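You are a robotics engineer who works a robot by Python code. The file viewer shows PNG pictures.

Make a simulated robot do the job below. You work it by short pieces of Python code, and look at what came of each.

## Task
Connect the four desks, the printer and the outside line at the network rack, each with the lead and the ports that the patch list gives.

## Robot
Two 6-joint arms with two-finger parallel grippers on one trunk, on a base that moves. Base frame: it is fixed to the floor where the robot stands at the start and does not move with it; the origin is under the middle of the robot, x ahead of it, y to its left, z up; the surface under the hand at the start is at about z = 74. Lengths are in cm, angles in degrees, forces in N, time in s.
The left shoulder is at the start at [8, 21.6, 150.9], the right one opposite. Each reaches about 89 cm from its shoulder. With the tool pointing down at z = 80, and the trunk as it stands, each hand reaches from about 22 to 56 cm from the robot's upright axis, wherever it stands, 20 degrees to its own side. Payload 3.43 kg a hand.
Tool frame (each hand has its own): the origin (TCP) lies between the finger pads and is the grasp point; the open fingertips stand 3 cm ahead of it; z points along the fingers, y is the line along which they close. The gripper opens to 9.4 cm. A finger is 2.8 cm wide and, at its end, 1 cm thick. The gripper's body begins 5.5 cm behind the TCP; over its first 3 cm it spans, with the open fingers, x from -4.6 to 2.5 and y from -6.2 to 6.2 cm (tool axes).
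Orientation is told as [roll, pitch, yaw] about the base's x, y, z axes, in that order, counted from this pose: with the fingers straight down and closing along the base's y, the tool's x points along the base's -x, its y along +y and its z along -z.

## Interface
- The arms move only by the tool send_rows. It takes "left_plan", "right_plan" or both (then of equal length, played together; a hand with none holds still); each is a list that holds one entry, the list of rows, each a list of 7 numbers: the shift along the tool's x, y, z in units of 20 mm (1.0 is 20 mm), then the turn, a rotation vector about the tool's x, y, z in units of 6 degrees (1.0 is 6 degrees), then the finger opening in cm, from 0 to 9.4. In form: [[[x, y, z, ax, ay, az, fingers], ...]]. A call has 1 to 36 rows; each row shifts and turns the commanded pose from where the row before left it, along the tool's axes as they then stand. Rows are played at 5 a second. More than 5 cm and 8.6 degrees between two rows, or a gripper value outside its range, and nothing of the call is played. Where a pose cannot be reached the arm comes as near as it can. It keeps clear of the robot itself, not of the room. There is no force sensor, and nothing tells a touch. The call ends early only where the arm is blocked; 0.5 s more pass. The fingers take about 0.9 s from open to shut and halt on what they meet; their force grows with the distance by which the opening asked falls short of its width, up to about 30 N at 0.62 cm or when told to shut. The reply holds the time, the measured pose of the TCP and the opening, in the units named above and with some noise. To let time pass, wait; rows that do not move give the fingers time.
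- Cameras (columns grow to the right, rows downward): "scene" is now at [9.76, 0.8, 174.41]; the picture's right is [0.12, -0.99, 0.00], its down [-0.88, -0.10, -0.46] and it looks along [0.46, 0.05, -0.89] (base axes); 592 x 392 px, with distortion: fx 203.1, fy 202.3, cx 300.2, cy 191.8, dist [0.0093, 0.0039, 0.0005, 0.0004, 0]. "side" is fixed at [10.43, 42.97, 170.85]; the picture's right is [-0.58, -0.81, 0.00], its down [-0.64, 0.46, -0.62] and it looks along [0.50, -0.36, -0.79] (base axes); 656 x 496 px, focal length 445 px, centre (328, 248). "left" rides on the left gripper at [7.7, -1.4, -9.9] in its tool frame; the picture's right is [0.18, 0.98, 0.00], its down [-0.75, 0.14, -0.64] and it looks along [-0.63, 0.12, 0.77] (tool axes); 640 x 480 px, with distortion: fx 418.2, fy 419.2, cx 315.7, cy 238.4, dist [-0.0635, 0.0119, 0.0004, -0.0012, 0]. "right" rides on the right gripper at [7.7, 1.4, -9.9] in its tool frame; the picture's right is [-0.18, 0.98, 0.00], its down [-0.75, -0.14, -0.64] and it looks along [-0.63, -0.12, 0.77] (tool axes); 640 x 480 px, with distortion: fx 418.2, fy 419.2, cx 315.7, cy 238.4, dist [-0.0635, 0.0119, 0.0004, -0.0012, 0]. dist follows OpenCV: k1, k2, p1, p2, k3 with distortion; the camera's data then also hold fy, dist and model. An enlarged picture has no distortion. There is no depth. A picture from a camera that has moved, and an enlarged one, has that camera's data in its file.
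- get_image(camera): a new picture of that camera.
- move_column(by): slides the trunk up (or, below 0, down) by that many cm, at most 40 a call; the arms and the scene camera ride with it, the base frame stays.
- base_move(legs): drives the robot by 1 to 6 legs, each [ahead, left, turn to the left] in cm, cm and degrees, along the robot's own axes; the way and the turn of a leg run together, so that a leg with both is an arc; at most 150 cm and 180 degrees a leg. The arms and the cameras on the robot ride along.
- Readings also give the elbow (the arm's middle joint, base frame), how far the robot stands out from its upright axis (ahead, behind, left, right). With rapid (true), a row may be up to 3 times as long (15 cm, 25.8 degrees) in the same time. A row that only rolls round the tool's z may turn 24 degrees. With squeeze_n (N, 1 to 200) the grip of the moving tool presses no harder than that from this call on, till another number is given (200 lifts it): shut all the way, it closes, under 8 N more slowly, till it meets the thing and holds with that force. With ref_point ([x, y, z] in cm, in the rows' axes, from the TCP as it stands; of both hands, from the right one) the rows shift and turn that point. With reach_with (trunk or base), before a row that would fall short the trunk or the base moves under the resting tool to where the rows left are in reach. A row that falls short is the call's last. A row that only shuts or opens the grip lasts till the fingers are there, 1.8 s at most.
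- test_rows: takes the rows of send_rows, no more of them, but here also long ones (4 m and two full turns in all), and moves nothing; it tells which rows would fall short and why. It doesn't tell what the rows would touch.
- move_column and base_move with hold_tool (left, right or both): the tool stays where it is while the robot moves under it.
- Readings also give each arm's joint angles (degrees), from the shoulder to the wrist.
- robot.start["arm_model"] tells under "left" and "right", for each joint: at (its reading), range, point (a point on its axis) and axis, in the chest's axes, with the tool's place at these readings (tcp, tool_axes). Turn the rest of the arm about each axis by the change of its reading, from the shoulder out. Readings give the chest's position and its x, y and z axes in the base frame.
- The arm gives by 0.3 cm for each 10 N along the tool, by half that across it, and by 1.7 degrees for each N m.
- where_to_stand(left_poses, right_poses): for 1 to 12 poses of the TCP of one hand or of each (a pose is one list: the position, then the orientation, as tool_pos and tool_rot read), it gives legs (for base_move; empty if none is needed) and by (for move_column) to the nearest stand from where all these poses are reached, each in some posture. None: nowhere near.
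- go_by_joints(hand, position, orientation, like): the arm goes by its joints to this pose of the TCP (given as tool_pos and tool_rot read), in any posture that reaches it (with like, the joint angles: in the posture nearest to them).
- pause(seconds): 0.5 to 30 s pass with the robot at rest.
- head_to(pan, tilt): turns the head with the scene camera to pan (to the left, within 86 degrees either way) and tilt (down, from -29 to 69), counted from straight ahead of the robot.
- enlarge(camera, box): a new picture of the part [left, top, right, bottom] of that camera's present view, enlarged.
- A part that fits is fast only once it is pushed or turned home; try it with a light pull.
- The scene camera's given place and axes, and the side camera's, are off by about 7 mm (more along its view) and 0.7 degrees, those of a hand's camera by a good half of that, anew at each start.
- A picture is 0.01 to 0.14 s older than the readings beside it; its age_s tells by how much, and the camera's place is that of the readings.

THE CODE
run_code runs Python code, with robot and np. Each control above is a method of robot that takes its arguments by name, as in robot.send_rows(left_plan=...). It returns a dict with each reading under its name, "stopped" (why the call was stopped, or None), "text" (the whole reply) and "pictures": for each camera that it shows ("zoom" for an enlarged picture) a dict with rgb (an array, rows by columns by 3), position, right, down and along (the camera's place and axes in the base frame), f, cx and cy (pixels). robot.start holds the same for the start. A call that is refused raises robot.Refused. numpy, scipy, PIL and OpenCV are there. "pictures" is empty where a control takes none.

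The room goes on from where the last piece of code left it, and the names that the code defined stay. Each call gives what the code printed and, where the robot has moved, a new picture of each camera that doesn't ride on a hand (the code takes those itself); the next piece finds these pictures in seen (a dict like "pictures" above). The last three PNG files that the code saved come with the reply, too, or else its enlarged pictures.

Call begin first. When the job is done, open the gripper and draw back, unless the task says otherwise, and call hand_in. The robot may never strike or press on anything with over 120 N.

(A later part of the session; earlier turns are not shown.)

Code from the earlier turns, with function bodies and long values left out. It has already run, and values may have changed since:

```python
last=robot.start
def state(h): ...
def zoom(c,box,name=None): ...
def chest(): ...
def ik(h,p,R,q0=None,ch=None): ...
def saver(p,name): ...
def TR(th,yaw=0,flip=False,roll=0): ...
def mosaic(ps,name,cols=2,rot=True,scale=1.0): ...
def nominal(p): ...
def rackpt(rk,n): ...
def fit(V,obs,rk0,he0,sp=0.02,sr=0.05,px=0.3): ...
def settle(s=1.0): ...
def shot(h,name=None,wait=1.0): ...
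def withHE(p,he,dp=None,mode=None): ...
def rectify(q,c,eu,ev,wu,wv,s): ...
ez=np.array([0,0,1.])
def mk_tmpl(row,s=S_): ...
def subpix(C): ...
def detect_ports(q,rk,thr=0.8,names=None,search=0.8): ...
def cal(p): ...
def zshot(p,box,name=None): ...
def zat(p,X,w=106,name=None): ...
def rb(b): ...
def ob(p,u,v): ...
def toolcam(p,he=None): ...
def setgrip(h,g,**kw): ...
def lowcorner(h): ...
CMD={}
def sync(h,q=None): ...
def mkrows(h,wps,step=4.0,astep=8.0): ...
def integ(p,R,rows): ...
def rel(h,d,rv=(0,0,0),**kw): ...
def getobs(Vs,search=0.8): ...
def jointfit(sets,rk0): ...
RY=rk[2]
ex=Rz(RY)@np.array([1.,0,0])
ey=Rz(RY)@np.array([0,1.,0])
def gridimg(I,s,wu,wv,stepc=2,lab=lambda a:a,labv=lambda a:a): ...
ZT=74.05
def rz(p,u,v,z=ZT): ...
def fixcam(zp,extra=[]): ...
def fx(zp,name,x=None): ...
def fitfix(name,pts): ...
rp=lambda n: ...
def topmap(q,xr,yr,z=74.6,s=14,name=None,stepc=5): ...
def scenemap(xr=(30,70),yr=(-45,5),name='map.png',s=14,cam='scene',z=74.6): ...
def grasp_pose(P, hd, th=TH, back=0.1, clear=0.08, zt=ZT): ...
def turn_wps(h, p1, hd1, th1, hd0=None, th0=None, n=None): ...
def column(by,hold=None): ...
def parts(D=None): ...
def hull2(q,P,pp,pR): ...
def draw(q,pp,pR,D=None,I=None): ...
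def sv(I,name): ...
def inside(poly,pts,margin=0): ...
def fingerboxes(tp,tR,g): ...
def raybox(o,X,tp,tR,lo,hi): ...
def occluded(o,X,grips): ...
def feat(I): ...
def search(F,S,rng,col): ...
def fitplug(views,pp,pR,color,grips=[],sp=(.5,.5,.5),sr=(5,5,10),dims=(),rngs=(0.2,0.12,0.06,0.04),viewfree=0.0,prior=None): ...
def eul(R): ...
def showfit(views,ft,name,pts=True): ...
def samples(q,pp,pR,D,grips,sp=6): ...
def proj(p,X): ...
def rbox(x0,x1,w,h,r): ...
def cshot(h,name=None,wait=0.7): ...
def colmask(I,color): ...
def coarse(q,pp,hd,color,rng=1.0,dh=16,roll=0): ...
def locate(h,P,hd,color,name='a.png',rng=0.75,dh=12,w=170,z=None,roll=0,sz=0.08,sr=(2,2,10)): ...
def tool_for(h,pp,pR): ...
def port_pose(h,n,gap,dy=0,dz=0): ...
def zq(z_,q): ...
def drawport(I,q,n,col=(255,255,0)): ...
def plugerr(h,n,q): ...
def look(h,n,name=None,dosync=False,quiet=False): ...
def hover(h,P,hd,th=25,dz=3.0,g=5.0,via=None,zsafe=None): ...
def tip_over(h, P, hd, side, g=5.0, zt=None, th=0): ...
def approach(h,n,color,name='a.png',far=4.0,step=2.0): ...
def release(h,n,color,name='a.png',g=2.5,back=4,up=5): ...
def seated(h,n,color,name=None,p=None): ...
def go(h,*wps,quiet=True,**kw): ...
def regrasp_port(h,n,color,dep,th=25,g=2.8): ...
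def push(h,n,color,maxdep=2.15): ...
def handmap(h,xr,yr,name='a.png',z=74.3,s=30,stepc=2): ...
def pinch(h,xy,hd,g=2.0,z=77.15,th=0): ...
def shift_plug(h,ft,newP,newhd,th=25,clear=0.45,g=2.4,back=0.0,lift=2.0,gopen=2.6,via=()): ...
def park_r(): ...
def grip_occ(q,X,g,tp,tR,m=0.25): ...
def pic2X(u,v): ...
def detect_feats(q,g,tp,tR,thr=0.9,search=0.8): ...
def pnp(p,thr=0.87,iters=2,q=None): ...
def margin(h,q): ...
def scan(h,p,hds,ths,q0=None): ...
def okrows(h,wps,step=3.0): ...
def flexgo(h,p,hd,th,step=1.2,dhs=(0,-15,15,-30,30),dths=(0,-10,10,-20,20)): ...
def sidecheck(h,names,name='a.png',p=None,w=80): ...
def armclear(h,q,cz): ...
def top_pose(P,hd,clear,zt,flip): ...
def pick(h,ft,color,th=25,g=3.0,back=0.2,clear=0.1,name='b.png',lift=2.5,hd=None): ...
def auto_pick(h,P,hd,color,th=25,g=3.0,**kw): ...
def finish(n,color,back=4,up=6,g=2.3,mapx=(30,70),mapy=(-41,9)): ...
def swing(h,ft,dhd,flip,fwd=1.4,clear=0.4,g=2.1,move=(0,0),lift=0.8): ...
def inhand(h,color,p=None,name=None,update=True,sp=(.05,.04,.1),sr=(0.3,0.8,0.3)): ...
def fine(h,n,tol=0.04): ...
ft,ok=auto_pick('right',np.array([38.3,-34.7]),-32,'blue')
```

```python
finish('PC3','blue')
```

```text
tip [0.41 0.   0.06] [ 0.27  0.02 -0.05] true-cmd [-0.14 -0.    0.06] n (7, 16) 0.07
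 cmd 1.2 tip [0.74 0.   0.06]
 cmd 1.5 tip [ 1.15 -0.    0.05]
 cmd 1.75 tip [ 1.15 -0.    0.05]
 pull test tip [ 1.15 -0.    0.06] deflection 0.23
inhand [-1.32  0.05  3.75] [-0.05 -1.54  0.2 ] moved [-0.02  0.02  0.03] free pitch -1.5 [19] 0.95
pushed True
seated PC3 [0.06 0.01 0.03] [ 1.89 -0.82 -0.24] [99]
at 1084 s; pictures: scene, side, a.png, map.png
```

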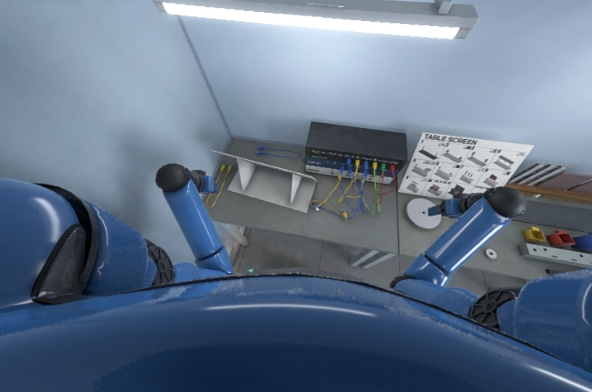

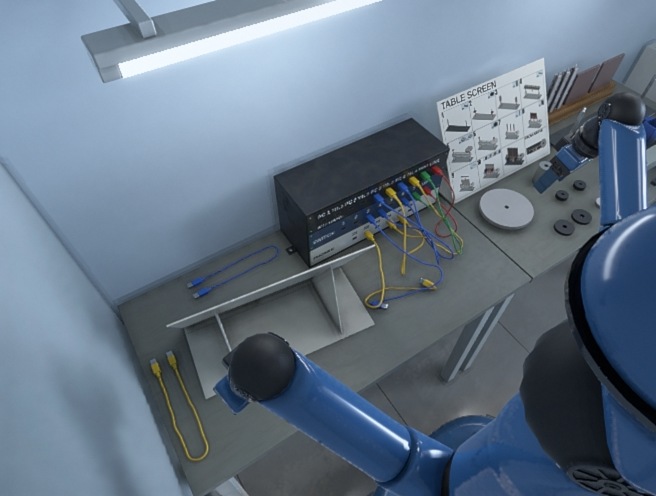

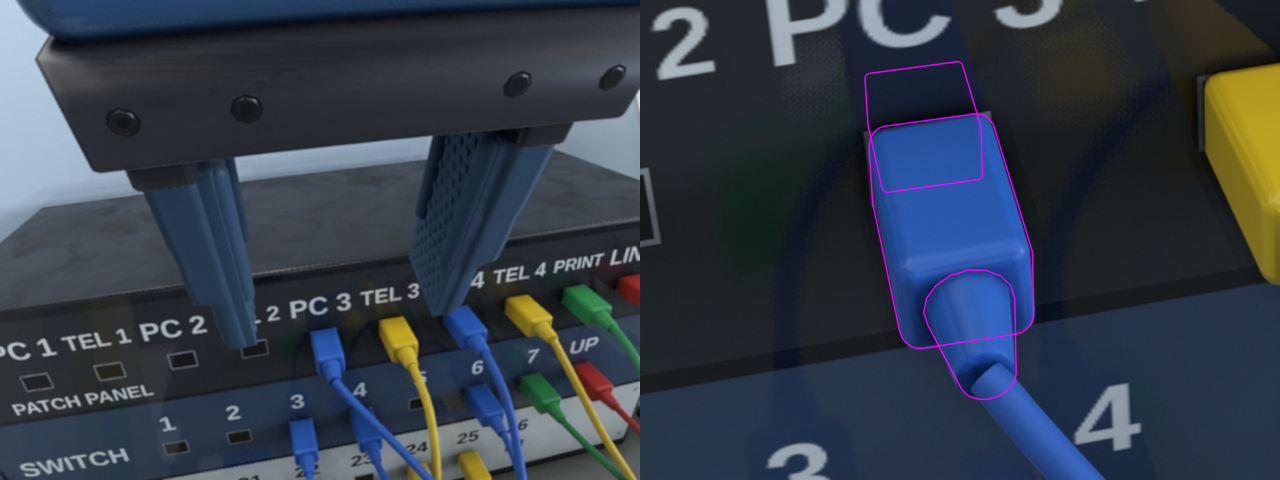

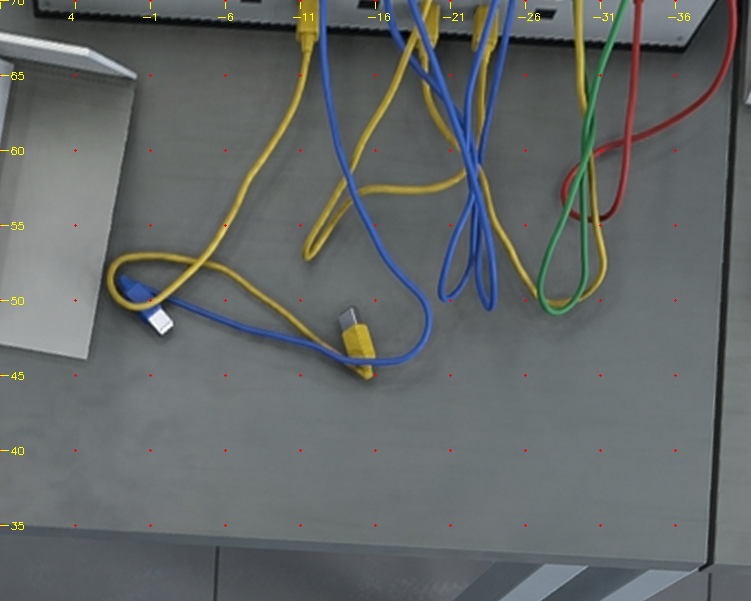

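```python
go('left',([41,45,96],TR(15,5)),g=8)
handmap('left',(38,72),(36,60),name='a.png',s=25)
p=cshot('left','b.png')
q0=None
for P,hd,th in [([43.3,47,88],45,20),([43.3,48.5,85],90,25),([43.3,49,77.3],90,25),([32,48,82],90,20),([30,38,82],110,10),([35,20,82],140,0),([40,5,82],160,0),([40,-12,82],160,0),([40,-12,82],140,0)]:
    q,e=ik('left',np.array(P,float),TR(th,hd),q0); q0=q
    print(P,hd,th,np.round(q),round(e,2),armclear('left',q,last['chest position'][2]))
```

```text
[43.3, 47, 88] 45 20 [ 34.   2.   0.  99.  -4. -81.  11.] 0.0 {'el': array([ 11.9 ,  24.21, 105.29]), 'upper': np.float64(42.6), 'fore': np.float64(20.2), 'wrist': np.float64(17.0), 'grip': np.float64(10.5)}
[43.3, 48.5, 85] 90 25 [ 27.   7.   0.  86. -22. -81.  64.] 0.0 {'el': array([ 14.99,  25.19, 105.85]), 'upper': np.float64(39.8), 'fore': np.float64(14.1), 'wrist': np.float64(13.9), 'grip': np.float64(10.1)}
[43.3, 49, 77.3] 90 25 [ 28.  10.   0.  68. -24. -67.  69.] 0.0 {'el': array([ 16.63,  26.16, 106.32]), 'upper': np.float64(38.4), 'fore': np.float64(14.4), 'wrist': np.float64(14.4), 'grip': np.float64(13.9)}
[32, 48, 82] 90 20 [ 39.  -7.   0.  97. -16. -78.  53.] 0.0 {'el': array([  7.32,  21.03, 104.99]), 'upper': np.float64(46.5), 'fore': np.float64(25.0), 'wrist': np.float64(25.0), 'grip': np.float64(21.4)}
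[30, 38, 82] 110 10 [ 29. -14.   0. 105. -10. -89.  81.] 0.0 {'el': array([  3.51,  19.05, 105.34]), 'upper': np.float64(50.0), 'fore': np.float64(24.9), 'wrist': np.float64(24.9), 'grip': np.float64(19.4)}
[35, 20, 82] 140 0 [ -3. -13.   0. 105.   0. -92. 143.] 0.0 {'el': array([  3.23,  21.84, 105.29]), 'upper': np.float64(50.7), 'fore': np.float64(18.9), 'wrist': np.float64(18.8), 'grip': np.float64(10.3)}
[40, 5, 82] 160 0 [-21.   0.   0.  91.   5. -91. 172.] 4.22 {'el': array([ 11.64,  20.12, 105.19]), 'upper': np.float64(42.2), 'fore': np.float64(11.0), 'wrist': np.float64(10.8), 'grip': np.float64(3.3)}
[40, -12, 82] 160 0 [-36.  18.   0.  65.  14. -82. 172.] 9.84 {'el': array([ 19.96,  12.76, 108.15]), 'upper': np.float64(33.5), 'fore': np.float64(10.1), 'wrist': np.float64(10.1), 'grip': np.float64(9.3)}
[40, -12, 82] 140 0 [-42.  18.   0.  68.   5. -86. 172.] 4.16 {'el': array([ 19.02,  11.53, 108.18]), 'upper': np.float64(34.2), 'fore': np.float64(15.0), 'wrist': np.float64(15.0), 'grip': np.float64(11.8)}
at 1086 s; pictures: scene, side, a.png, b.png
```

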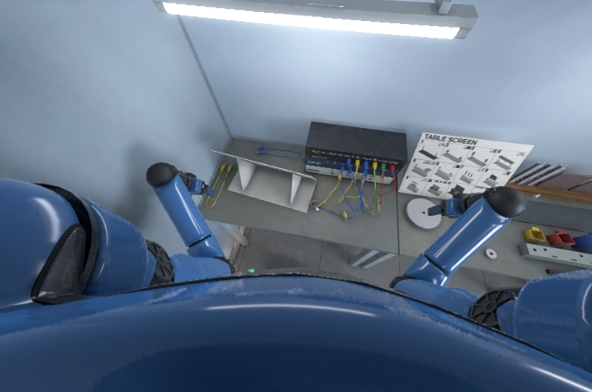

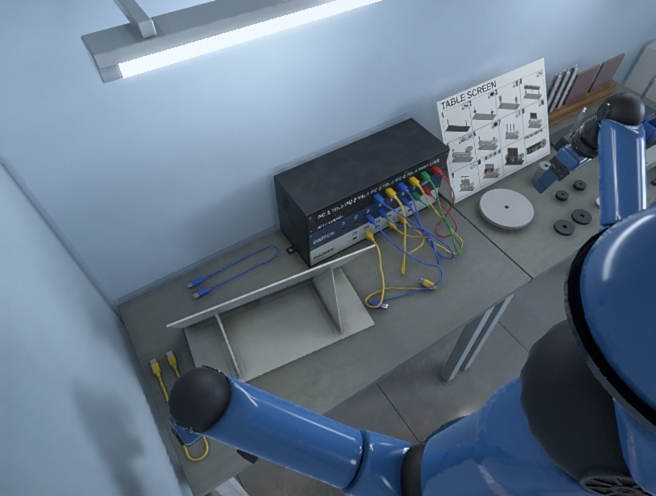

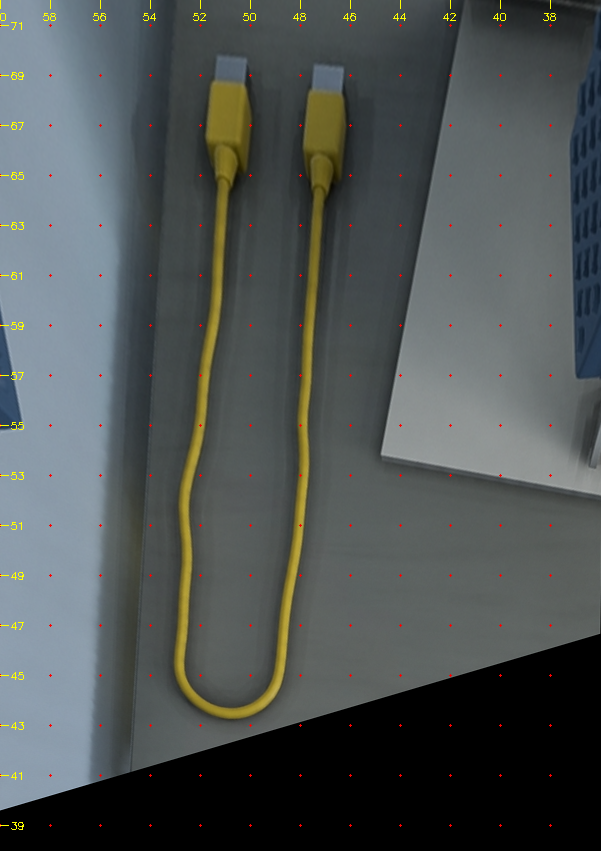

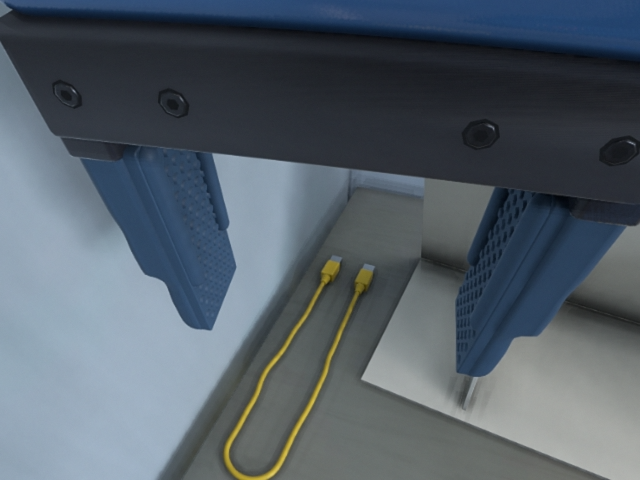

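```python
def tractrix(path,P0,L):
    P=np.array(P0,float); out=[]
    for a,b in zip(path[:-1],path[1:]):
        a=np.array(a,float);b=np.array(b,float)
        for t in np.linspace(0,1,60):
            H=a+t*(b-a); d=P-H; n=np.linalg.norm(d)
            if n>L: P=H+d/n*L
        out.append(np.round(P,1))
    return out
path=[(43.45,50.5),(33,49.5),(30,43),(31,34),(36,22),(40,8),(41,-10)]
print(tractrix(path,(64.3,47.3),21.2)); print(tractrix(path,(64.5,51),21.2))
h='left'
def tippose(xy,hd,th,clear=0.1,zt=ZT):
    R=TR(th,hd); lc=R@np.array([1.4,0,3.0]); c=R@np.array([0,0,3.0])
    return np.array([xy[0]-c[0],xy[1]-c[1],zt+clear-min(lc[2],c[2])]),R
p,R=tippose((43.45,50.9),90,14); print(p)
go(h,([41,44,92],None)); go(h,*turn_wps(h,[43.4,47.5,88],90,14),g=3.0)
go(h,(p+[0,-0.6,3],R),step=1.5)
pp=cshot(h,'a.png'); handmap(h,(39,50),(45,57),name='b.png',s=50,stepc=1)
```

```text
[array([54.2, 48.3]), array([50.6, 47.9]), array([48.1, 46.6]), array([44.4, 41.4]), array([41.7, 29.1]), array([41.1, 11.2])]
[array([54.2, 50.6]), array([50.1, 49.8]), array([47. , 47.9]), array([43.3, 41.9]), array([41. , 29.2]), array([40.8, 11.2])]
[43.45 50.17 77.4 ]
at 1093 s; pictures: scene, side, a.png, b.png
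```

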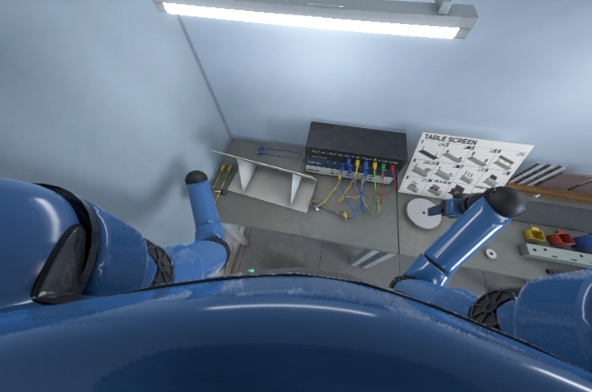

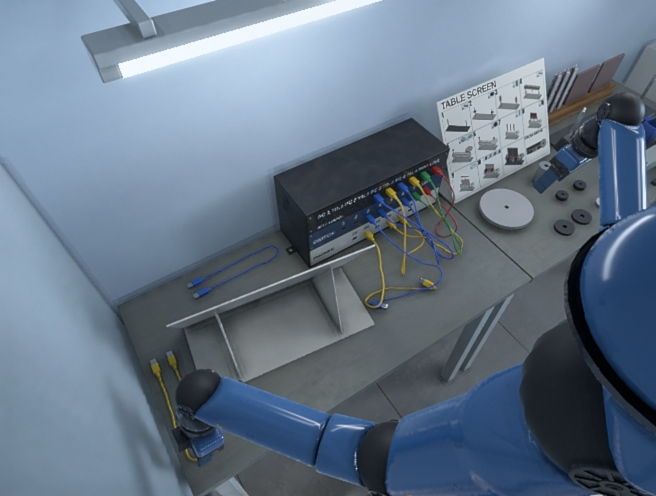

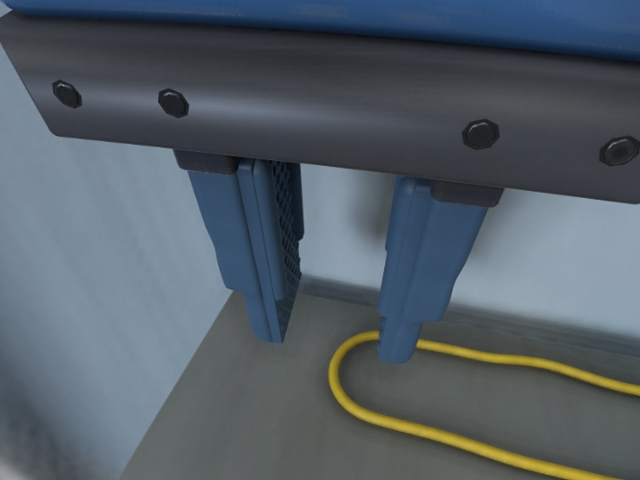

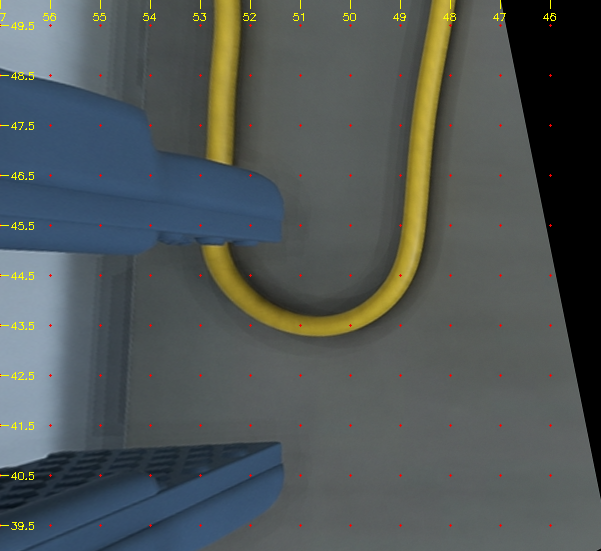

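```python
p,R=tippose((43.55,50.7),90,14,clear=0.08)
go(h,(p+[0,0,1.5],R),g=2.4,step=1); go(h,(p,R),step=0.6,quiet=False)
print('w',setgrip(h,0))
go(h,(p+[-0.5,-0.3,1.5],R),step=0.7)
cshot(h,'a.png')
print(last['left_grip_width'])
```

```text
left: [43.62, 49.87, 77.45] [0.3, -14.1, 90.0] g=2.39 j=[33.1, 13.6, 0.0, 65.5, -12.6, -71.8, 60.0] err [ 0.07 -0.1   0.07] 0.3
w 0.29
0.28
at 1097 s; pictures: scene, side, a.png
```

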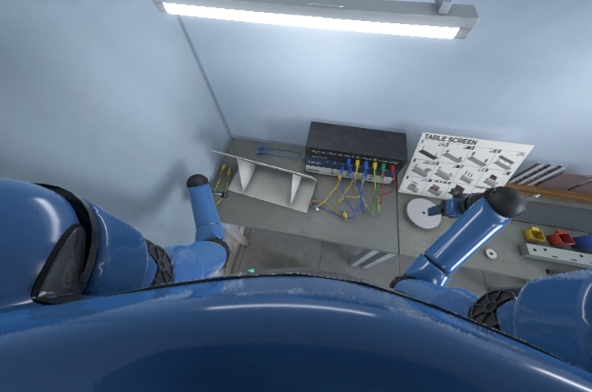

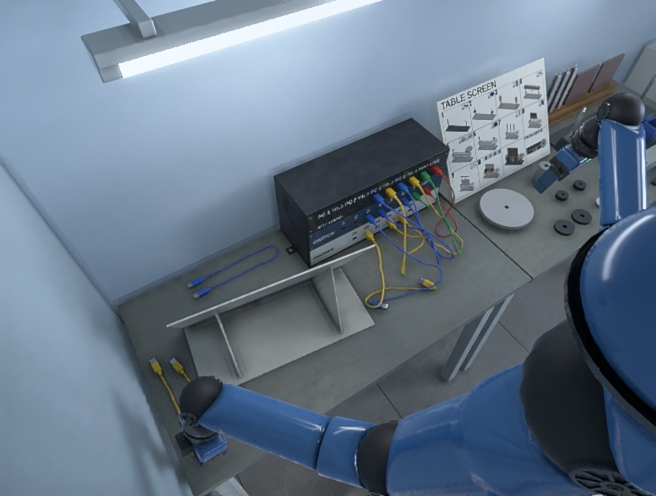

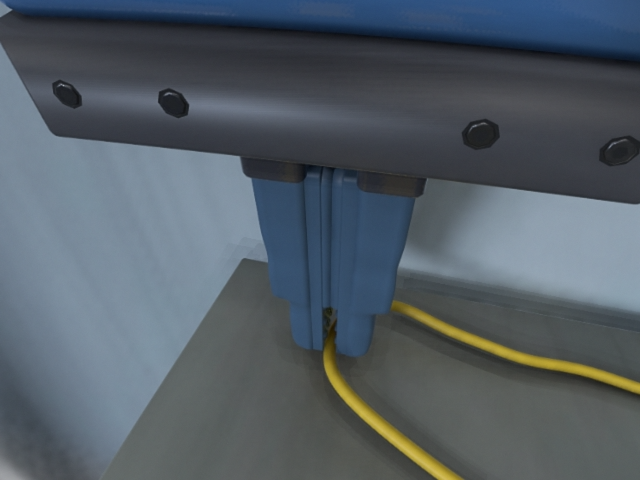

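```python
go(h,([38,49,80],TR(14,90)),([32,48,80.5],TR(10,92)),([30,42,80.5],TR(6,102)),([31,34,80.5],TR(3,115)),step=1.5)
print(last['left_grip_width'], state(h))
zoom('side',[130,330,350,496],'a.png'); cshot(h,'b.png')
```

```text
0.26 left: [31.03, 33.88, 80.48] [0.0, -3.2, 114.6] g=0.26 j=[25.8, -14.7, 0.0, 103.4, -3.1, -88.6, 88.9]
at 1103 s; pictures: scene, side, a.png, b.png
```

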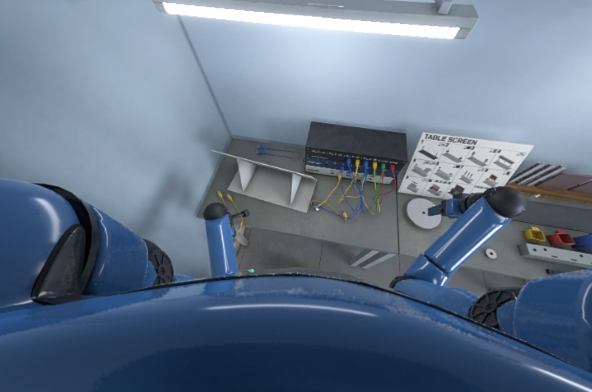

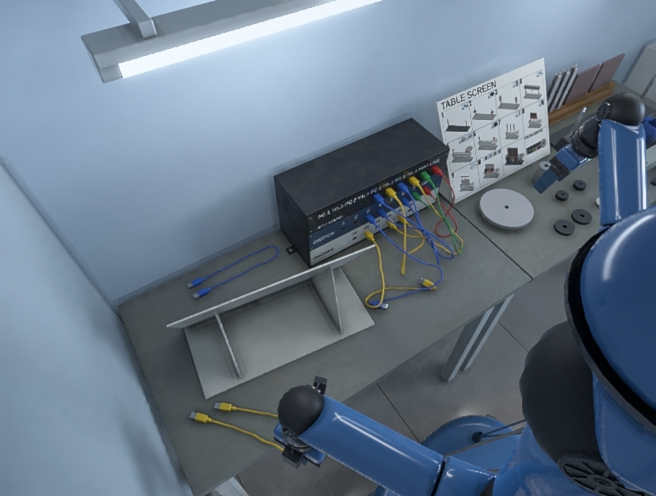

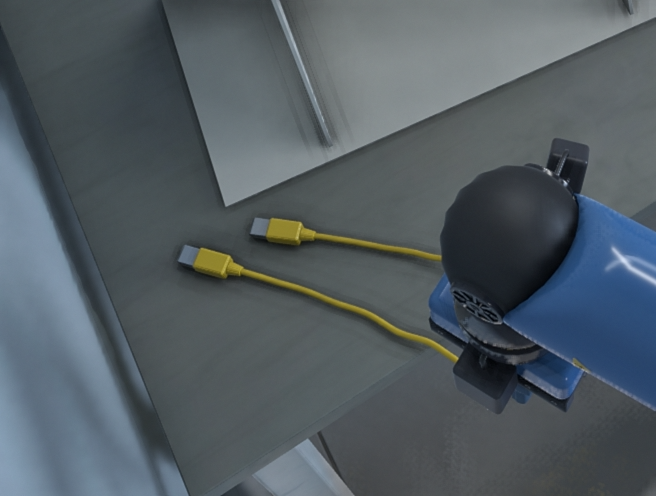

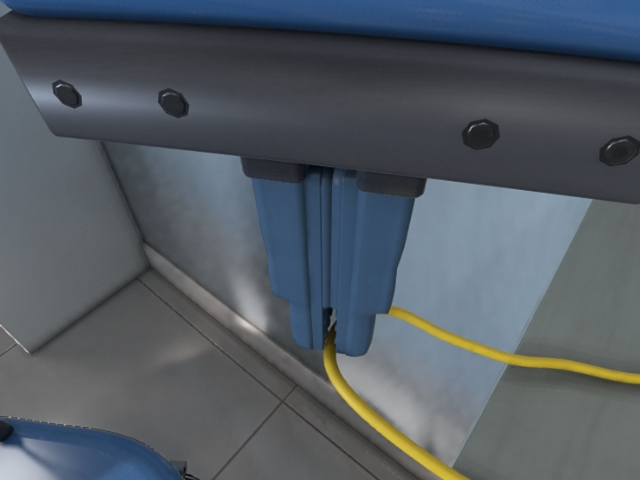

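```python
for P,hd in [([36,22,80],130),([39.5,8,79.5],132),([40,-8,78.5],124)]:
    q,e=ik('left',np.array(P,float),TR(3,hd)); print(np.round(q),round(e,2),armclear('left',q,last['chest position'][2]))
go(h,([36.5,22,80],TR(3,130)),([40,8,79.5],TR(3,132)),([40.5,-8,78.5],TR(3,124)),step=1.6)
print(last['left_grip_width'], state(h))
zoom('side',[230,260,460,434],'a.png'); cshot(h,'b.png')
```

```text
[ -1. -10.   0.  99.  -2. -90. 131.] 0.0 {'el': array([  5.08,  21.6 , 105.09]), 'upper': np.float64(48.8), 'fore': np.float64(17.3), 'wrist': np.float64(17.3), 'grip': np.float64(11.0)}
[-24.   0.   0.  87.  -1. -90. 156.] 0.0 {'el': array([ 11.42,  20.02, 105.18]), 'upper': np.float64(42.4), 'fore': np.float64(11.6), 'wrist': np.float64(11.6), 'grip': np.float64(6.2)}
[-43.  17.   0.  64.  -1. -84. 167.] 0.0 {'el': array([ 18.14,  12.07, 107.74]), 'upper': np.float64(35.0), 'fore': np.float64(15.5), 'wrist': np.float64(15.5), 'grip': np.float64(12.7)}
0.23 left: [40.32, -8.04, 78.54] [-0.2, -2.9, 124.0] g=0.23 j=[-42.9, 16.9, 0.0, 64.0, -0.8, -83.7, 167.0]
at 1110 s; pictures: scene, side, a.png, b.png
```

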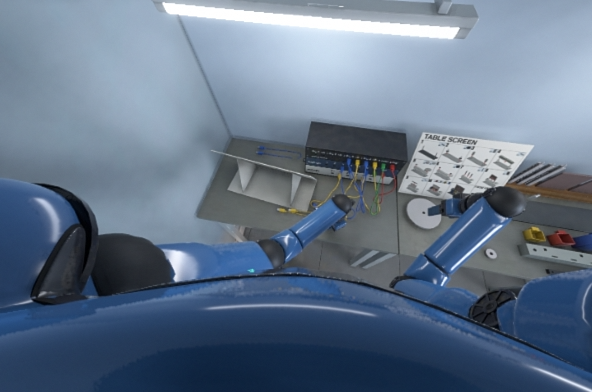

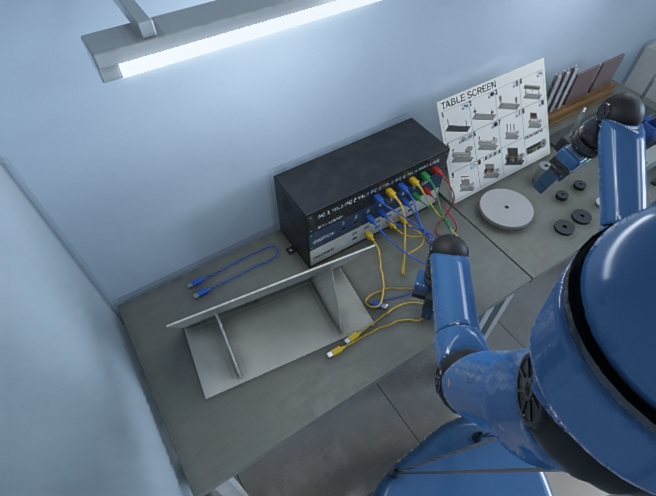

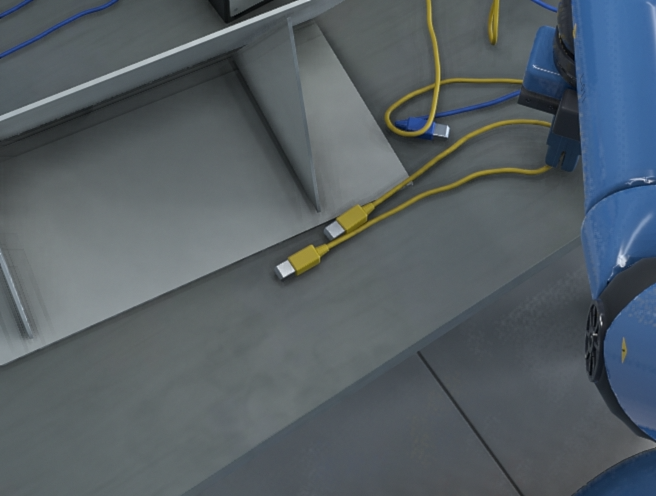

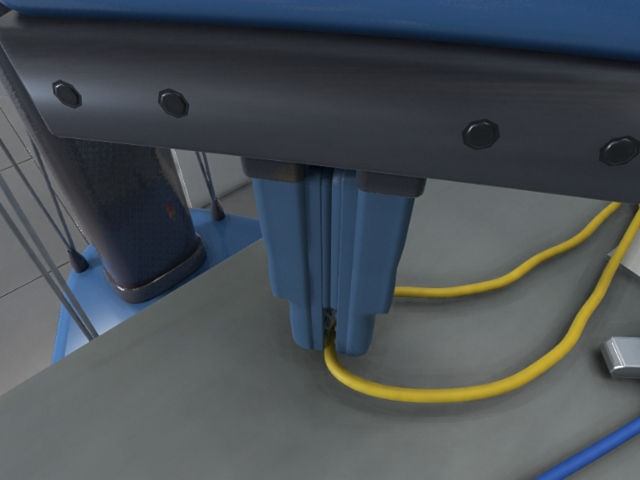

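```python
for P,hd in [([33,-9,78.5],120),([32,-13,78.5],114),([36,-16,77.6],114)]:
    q,e=ik('left',np.array(P,float),TR(3,hd)); print(np.round(q),round(e,2))
go(h,([33,-9,78.5],TR(3,119)),([33,-13,78.5],TR(3,114)),([36.5,-16,77.8],TR(3,114)),step=1.2)
print(last['left_grip_width'], state(h))
zoom('side',[280,250,480,401],'a.png')
```

```text
[-51.   9.   0.  75.  -0. -87. 171.] 0.0
[-56.  14.   0.  69.  -1. -85. 170.] 0.0
[-54.  24.   0.  52.  -1. -78. 168.] 0.0
0.27 left: [36.38, -16.11, 77.73] [-0.2, -2.8, 114.0] g=0.27 j=[-53.4, 24.2, 0.0, 51.4, -0.7, -78.2, 167.5]
at 1113 s; pictures: scene, side, a.png
```

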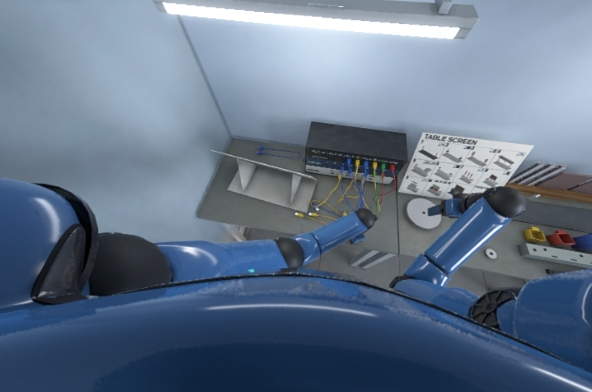

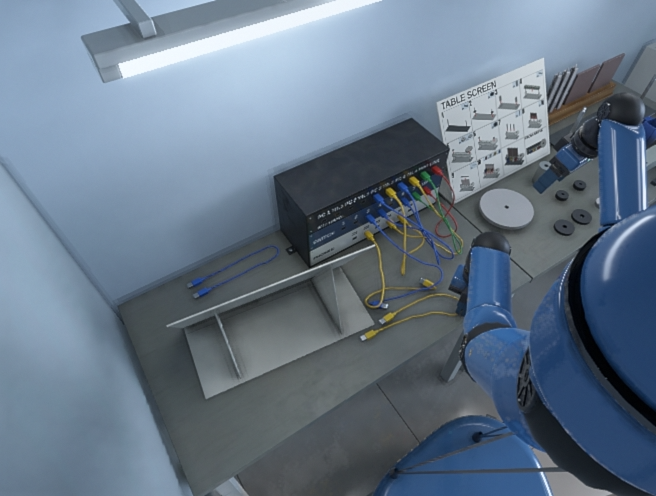

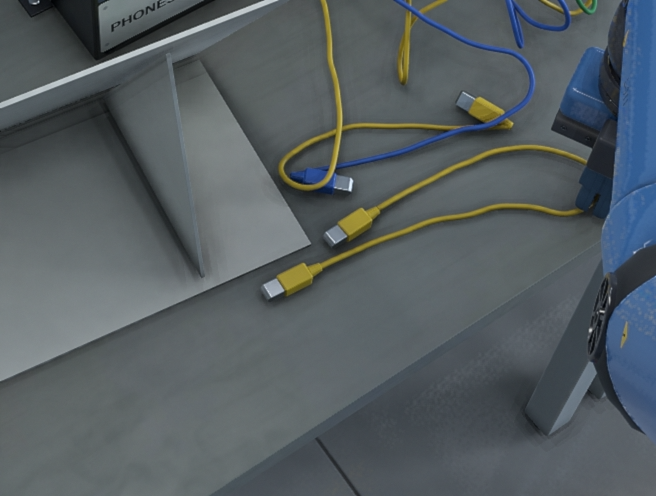

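```python
go(h,([37.3,-16,77.3],TR(3,114)),step=0.6); setgrip(h,2.0)
go(h,([37.3,-15.5,82],TR(3,112)),([36,-8,90],TR(5,100)),step=2)
go(h,*turn_wps(h,[38,36,100],10,20),g=3)
scenemap((30,70),(-30,20),name='a.png',s=16)
```

```text
at 1120 s; pictures: scene, side, a.png
```

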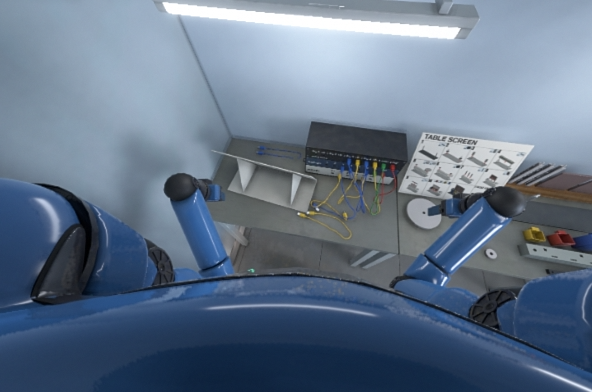

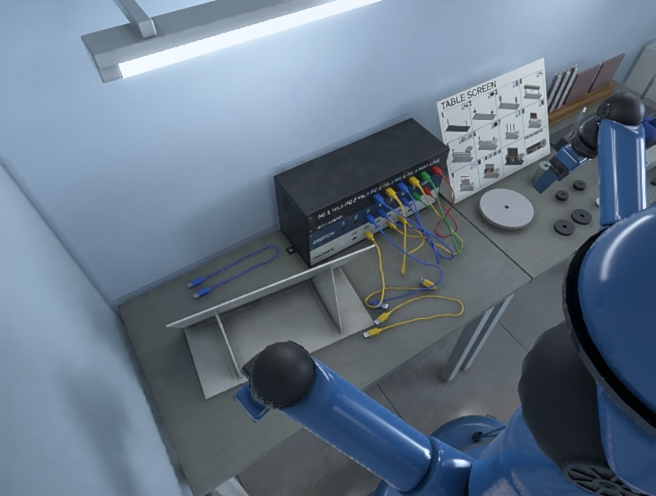

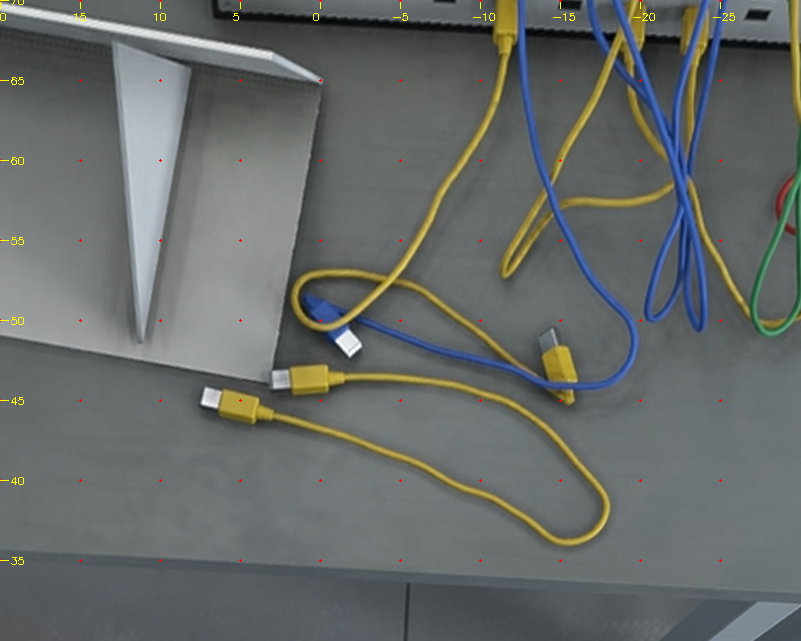

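```python
h='right'
p,R=grasp_pose(np.array([46.0,1.8]),90,25)
for dz in (0,3,11):
    q,e=ik(h,p+[0,0,dz],R); print(np.round(q),round(e,2),armclear(h,q,last['chest position'][2]))
go(h,*turn_wps(h,[44,-12,94],60,25))
hover(h,np.array([46.0,1.8]),90,25,zsafe=86)
ft=locate(h,np.array([46.0,1.8]),90,'yellow',sr=(15,3,10),name='c.png'); cshot(h,'a.png')
```

```text
[-18.   9.   0.  69.  25. -72. -79.] 0.0 {'el': array([ 17.08, -18.68, 106.21]), 'upper': np.float64(40.5), 'fore': np.float64(13.4), 'wrist': np.float64(12.7), 'grip': np.float64(6.6)}
[-18.   8.   0.  76.  24. -77. -76.] 0.0 {'el': array([ 16.23, -18.95, 105.97]), 'upper': np.float64(41.3), 'fore': np.float64(13.0), 'wrist': np.float64(11.8), 'grip': np.float64(5.7)}
[-18.   7.   0.  92.  24. -91. -70.] 0.0 {'el': array([ 15.52, -19.18, 105.8 ]), 'upper': np.float64(42.0), 'fore': np.float64(14.6), 'wrist': np.float64(9.4), 'grip': np.float64(3.2)}
plug [46.12  1.87 74.67] [ 0.21  1.11 93.69] [99] 0.99
at 1125 s; pictures: scene, side, c.png, a.png
```

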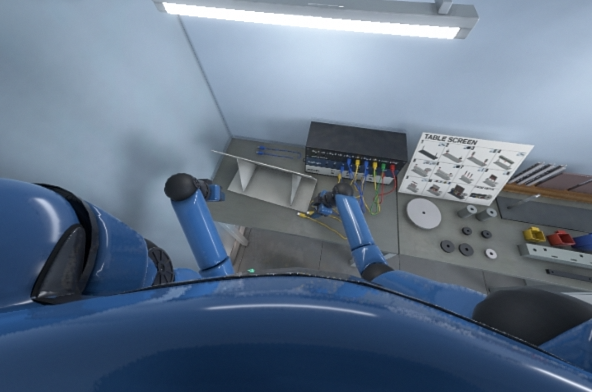

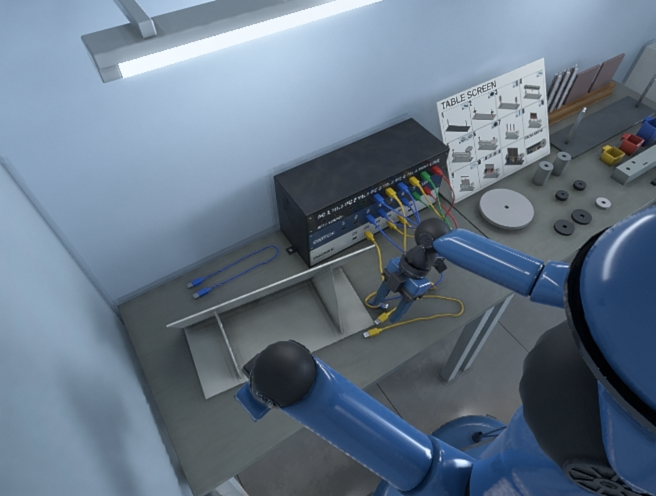

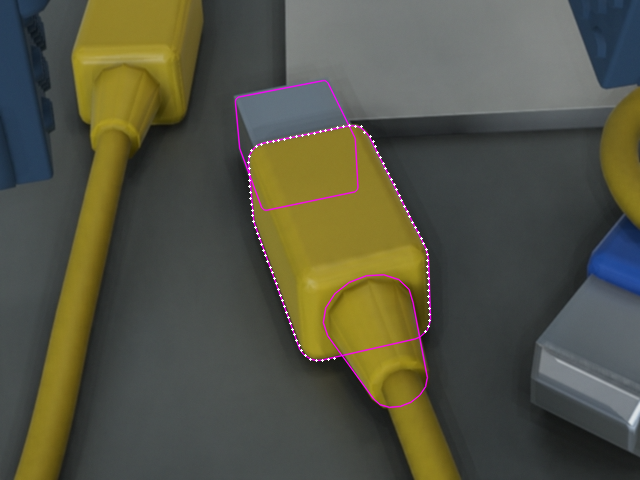

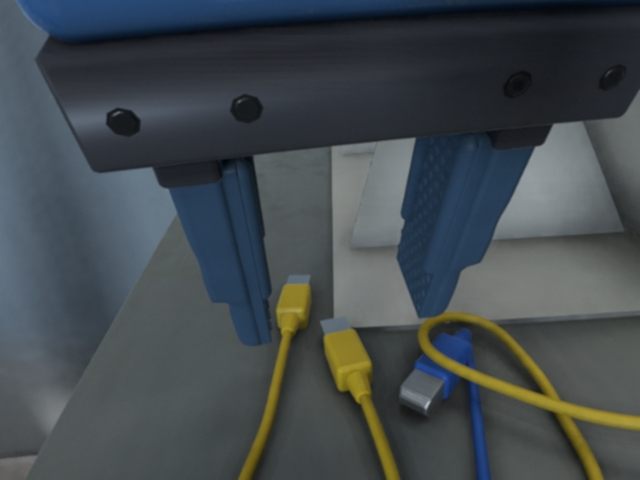

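```python
pick(h,ft,'yellow',th=25,g=2.2)
for n in ('P21',):
    for gap in (8,4,1.3,-1.2):
        p,R=port_pose(h,n,gap); q,e=ik(h,p,R); print(n,gap,p,np.round(q),round(e,2),armclear(h,q,last['chest position'][2]))
```

```text
pre-grasp [-1.34 -0.01  3.92] [-0.35 -0.26  0.79] ahead of corner 0.33 below 0.86 [103] 0.98
width 1.28 1.28
inhand [-1.36  0.04  3.9 ] [-0.1  -0.31  0.09] moved [0.01 0.01 0.03] free pitch -0.2 [61] 0.9
P21 8 [56.23 -6.84 80.47] [-21.  12.   0.  70. -11. -60.  28.] 0.0 {'el': array([ 18.67, -17.48, 106.78]), 'upper': np.float64(38.6), 'fore': np.float64(9.5), 'wrist': np.float64(9.3), 'grip': np.float64(2.6)}
P21 4 [60.23 -7.07 80.47] [-19.  20.   0.  60. -11. -57.  26.] 0.0 {'el': array([ 22.72, -16.52, 108.43]), 'upper': np.float64(35.1), 'fore': np.float64(8.8), 'wrist': np.float64(8.3), 'grip': np.float64(2.7)}
P21 1.3 [62.92 -7.22 80.47] [-18.  25.   0.  52. -11. -54.  26.] 0.0 {'el': array([ 25.73, -15.9 , 110.06]), 'upper': np.float64(32.8), 'fore': np.float64(9.2), 'wrist': np.float64(8.5), 'grip': np.float64(2.2)}
P21 -1.2 [65.42 -7.37 80.47] [-17.  31.   0.  41. -11. -50.  25.] 0.0 {'el': array([ 28.92, -15.29, 112.22]), 'upper': np.float64(30.8), 'fore': np.float64(10.0), 'wrist': np.float64(9.2), 'grip': np.float64(2.2)}
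at 1131 s; pictures: scene, side, b.png
```

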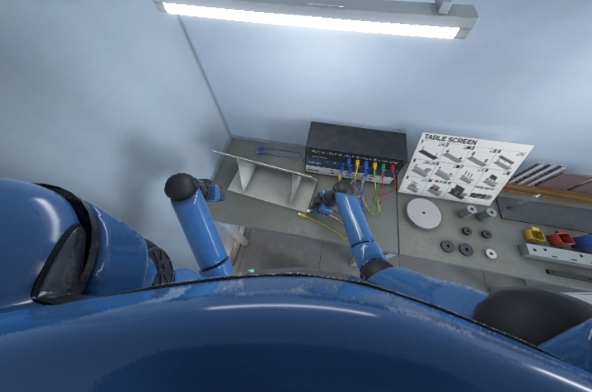

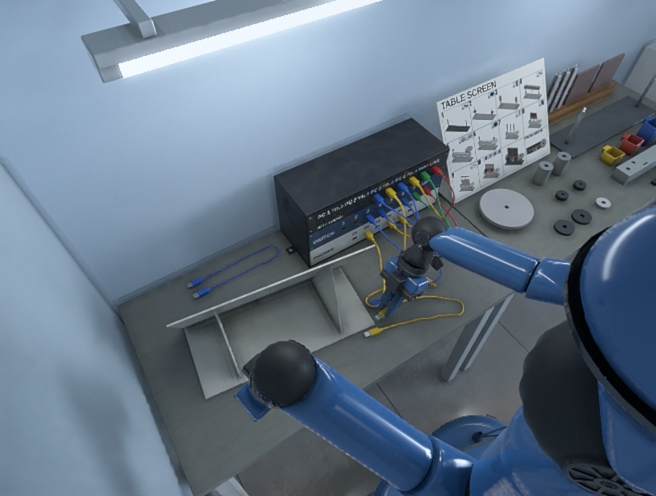

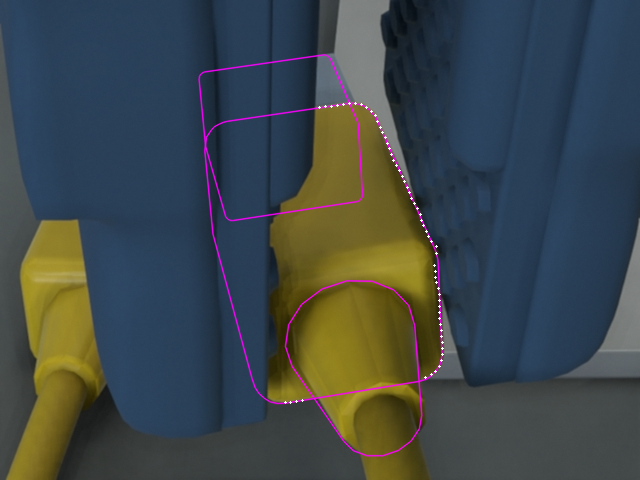

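```python
go(h,([45.5,-4,84],None),step=2)
go(h,*turn_wps(h,[50,-8.5,86],RY,25),step=2.5)
go(h,port_pose(h,'P21',6.5,dy=-0.3,dz=3.5),step=2)
approach(h,'P21','yellow',name='a.png',far=3.5,step=1.5); fine(h,'P21')
```

```text
inhand [-1.36  0.03  3.91] [ 0.01 -0.12  0.23] moved [ 0.    0.   -0.01] free pitch 0.3 [26] 1.0
tip [-1.33 -0.07  0.07] [0.2  0.17 0.12] true-cmd [-0.03 -0.07  0.08] n (1, 2) 0.03
tip [-0.63  0.07 -0.09] [0.21 0.17 0.15] true-cmd [-0.02  0.05 -0.08] n (1, 2) 0.04
tip [-0.28 -0.04  0.01] [0.23 0.11 0.17] true-cmd [ 0.02 -0.06  0.01] n (1, 4) 0.03
fine [-0.28 -0.04  0.01]
at 1145 s; pictures: scene, side, a.png
```

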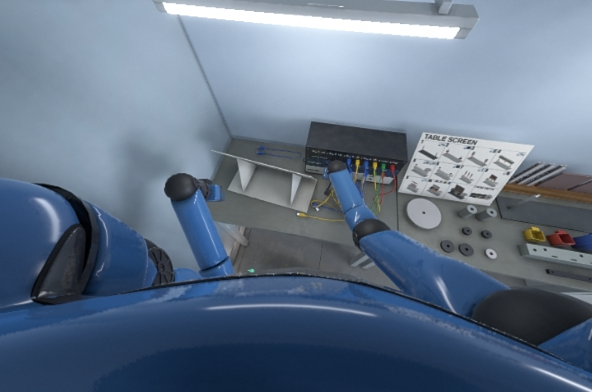

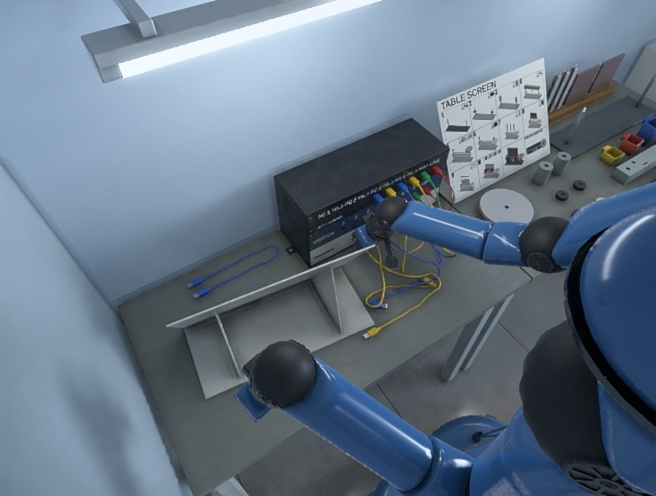

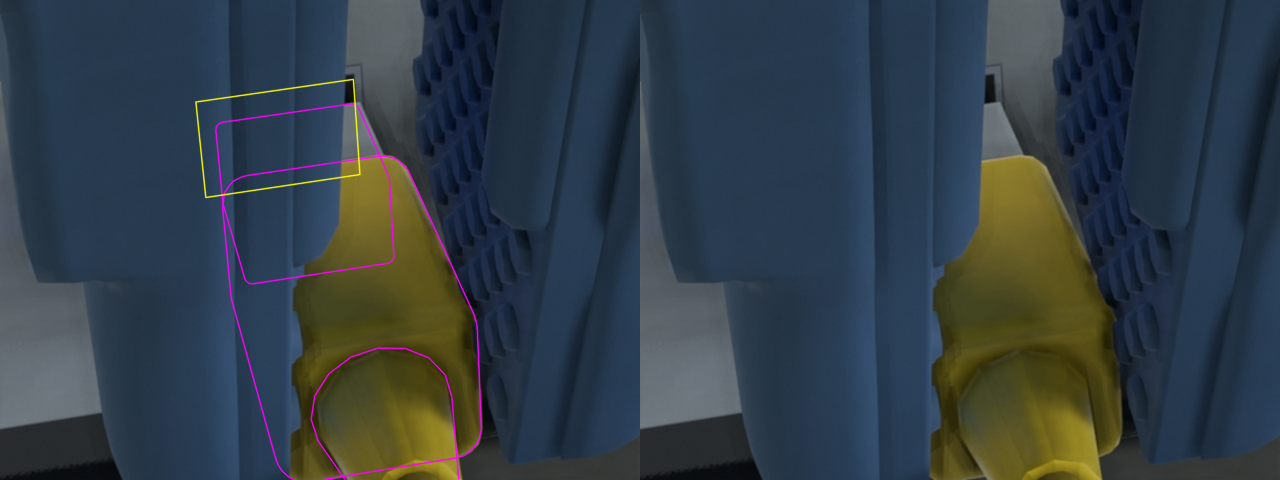

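```python
ok=push(h,'P21','yellow'); print(ok); cshot(h,'b.png')
if ok:
    setgrip(h,2.2); tp,tR=CMD[h]
    go(h,(tp-ex*0.8+ez*0.5,None),(tp-ex*4+ez*3.5,None),step=1.5)
    setgrip(h,4); seated(h,'P21','yellow','a.png')
```

```text
tip [0.5  0.02 0.03] [0.22 0.2  0.16] true-cmd [-0.04  0.    0.04] n (1, 3) 0.03
 cmd 1.2 tip [0.77 0.02 0.02]
 cmd 1.5 tip [1.14 0.02 0.02]
 cmd 1.75 tip [1.22 0.03 0.02]
 cmd 1.9 tip [1.23 0.03 0.01]
 pull test tip [1.22 0.03 0.02] deflection 0.25
inhand [-1.36  0.03  3.89] [ 0.05 -0.38  0.1 ] moved [-0.   -0.    0.02] free pitch -0.3 [24] 1.0
True
seated P21 [0.12 0.03 0.02] [ 0.83 -0.33  0.52] [100]
at 1159 s; pictures: scene, side, b.png, a.png
```

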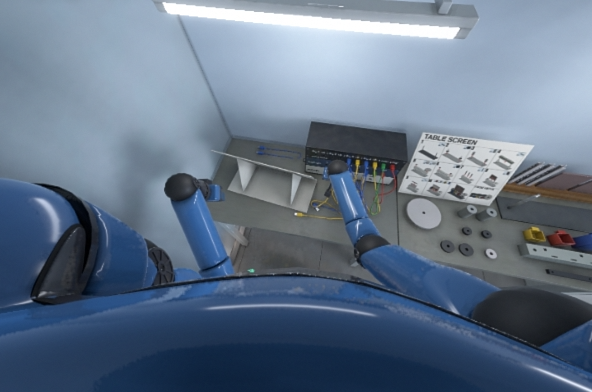

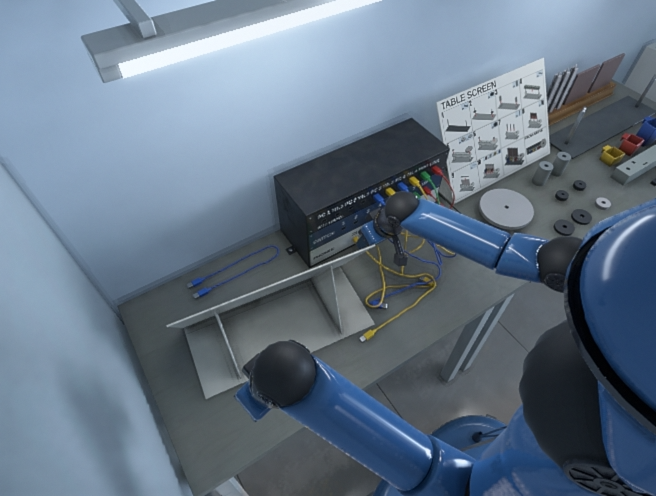

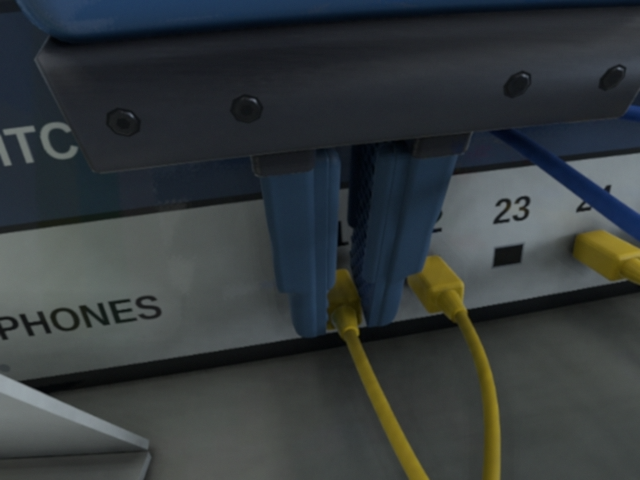

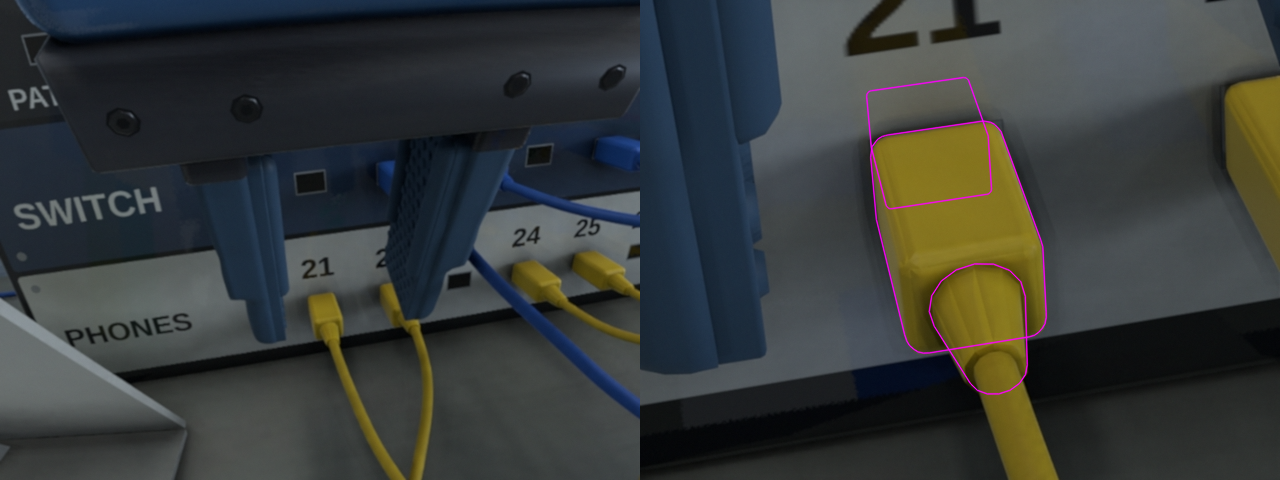

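```python
tp,tR=CMD[h]
go(h,(tp-ex*3+ez*5-ey*0.5,None),([50,-12,96],None),step=2.5)
go(h,*turn_wps(h,[42,-30,98],30,20))
scenemap((30,70),(-30,20),name='a.png',s=16)
```

```text
at 1163 s; pictures: scene, side, a.png
```

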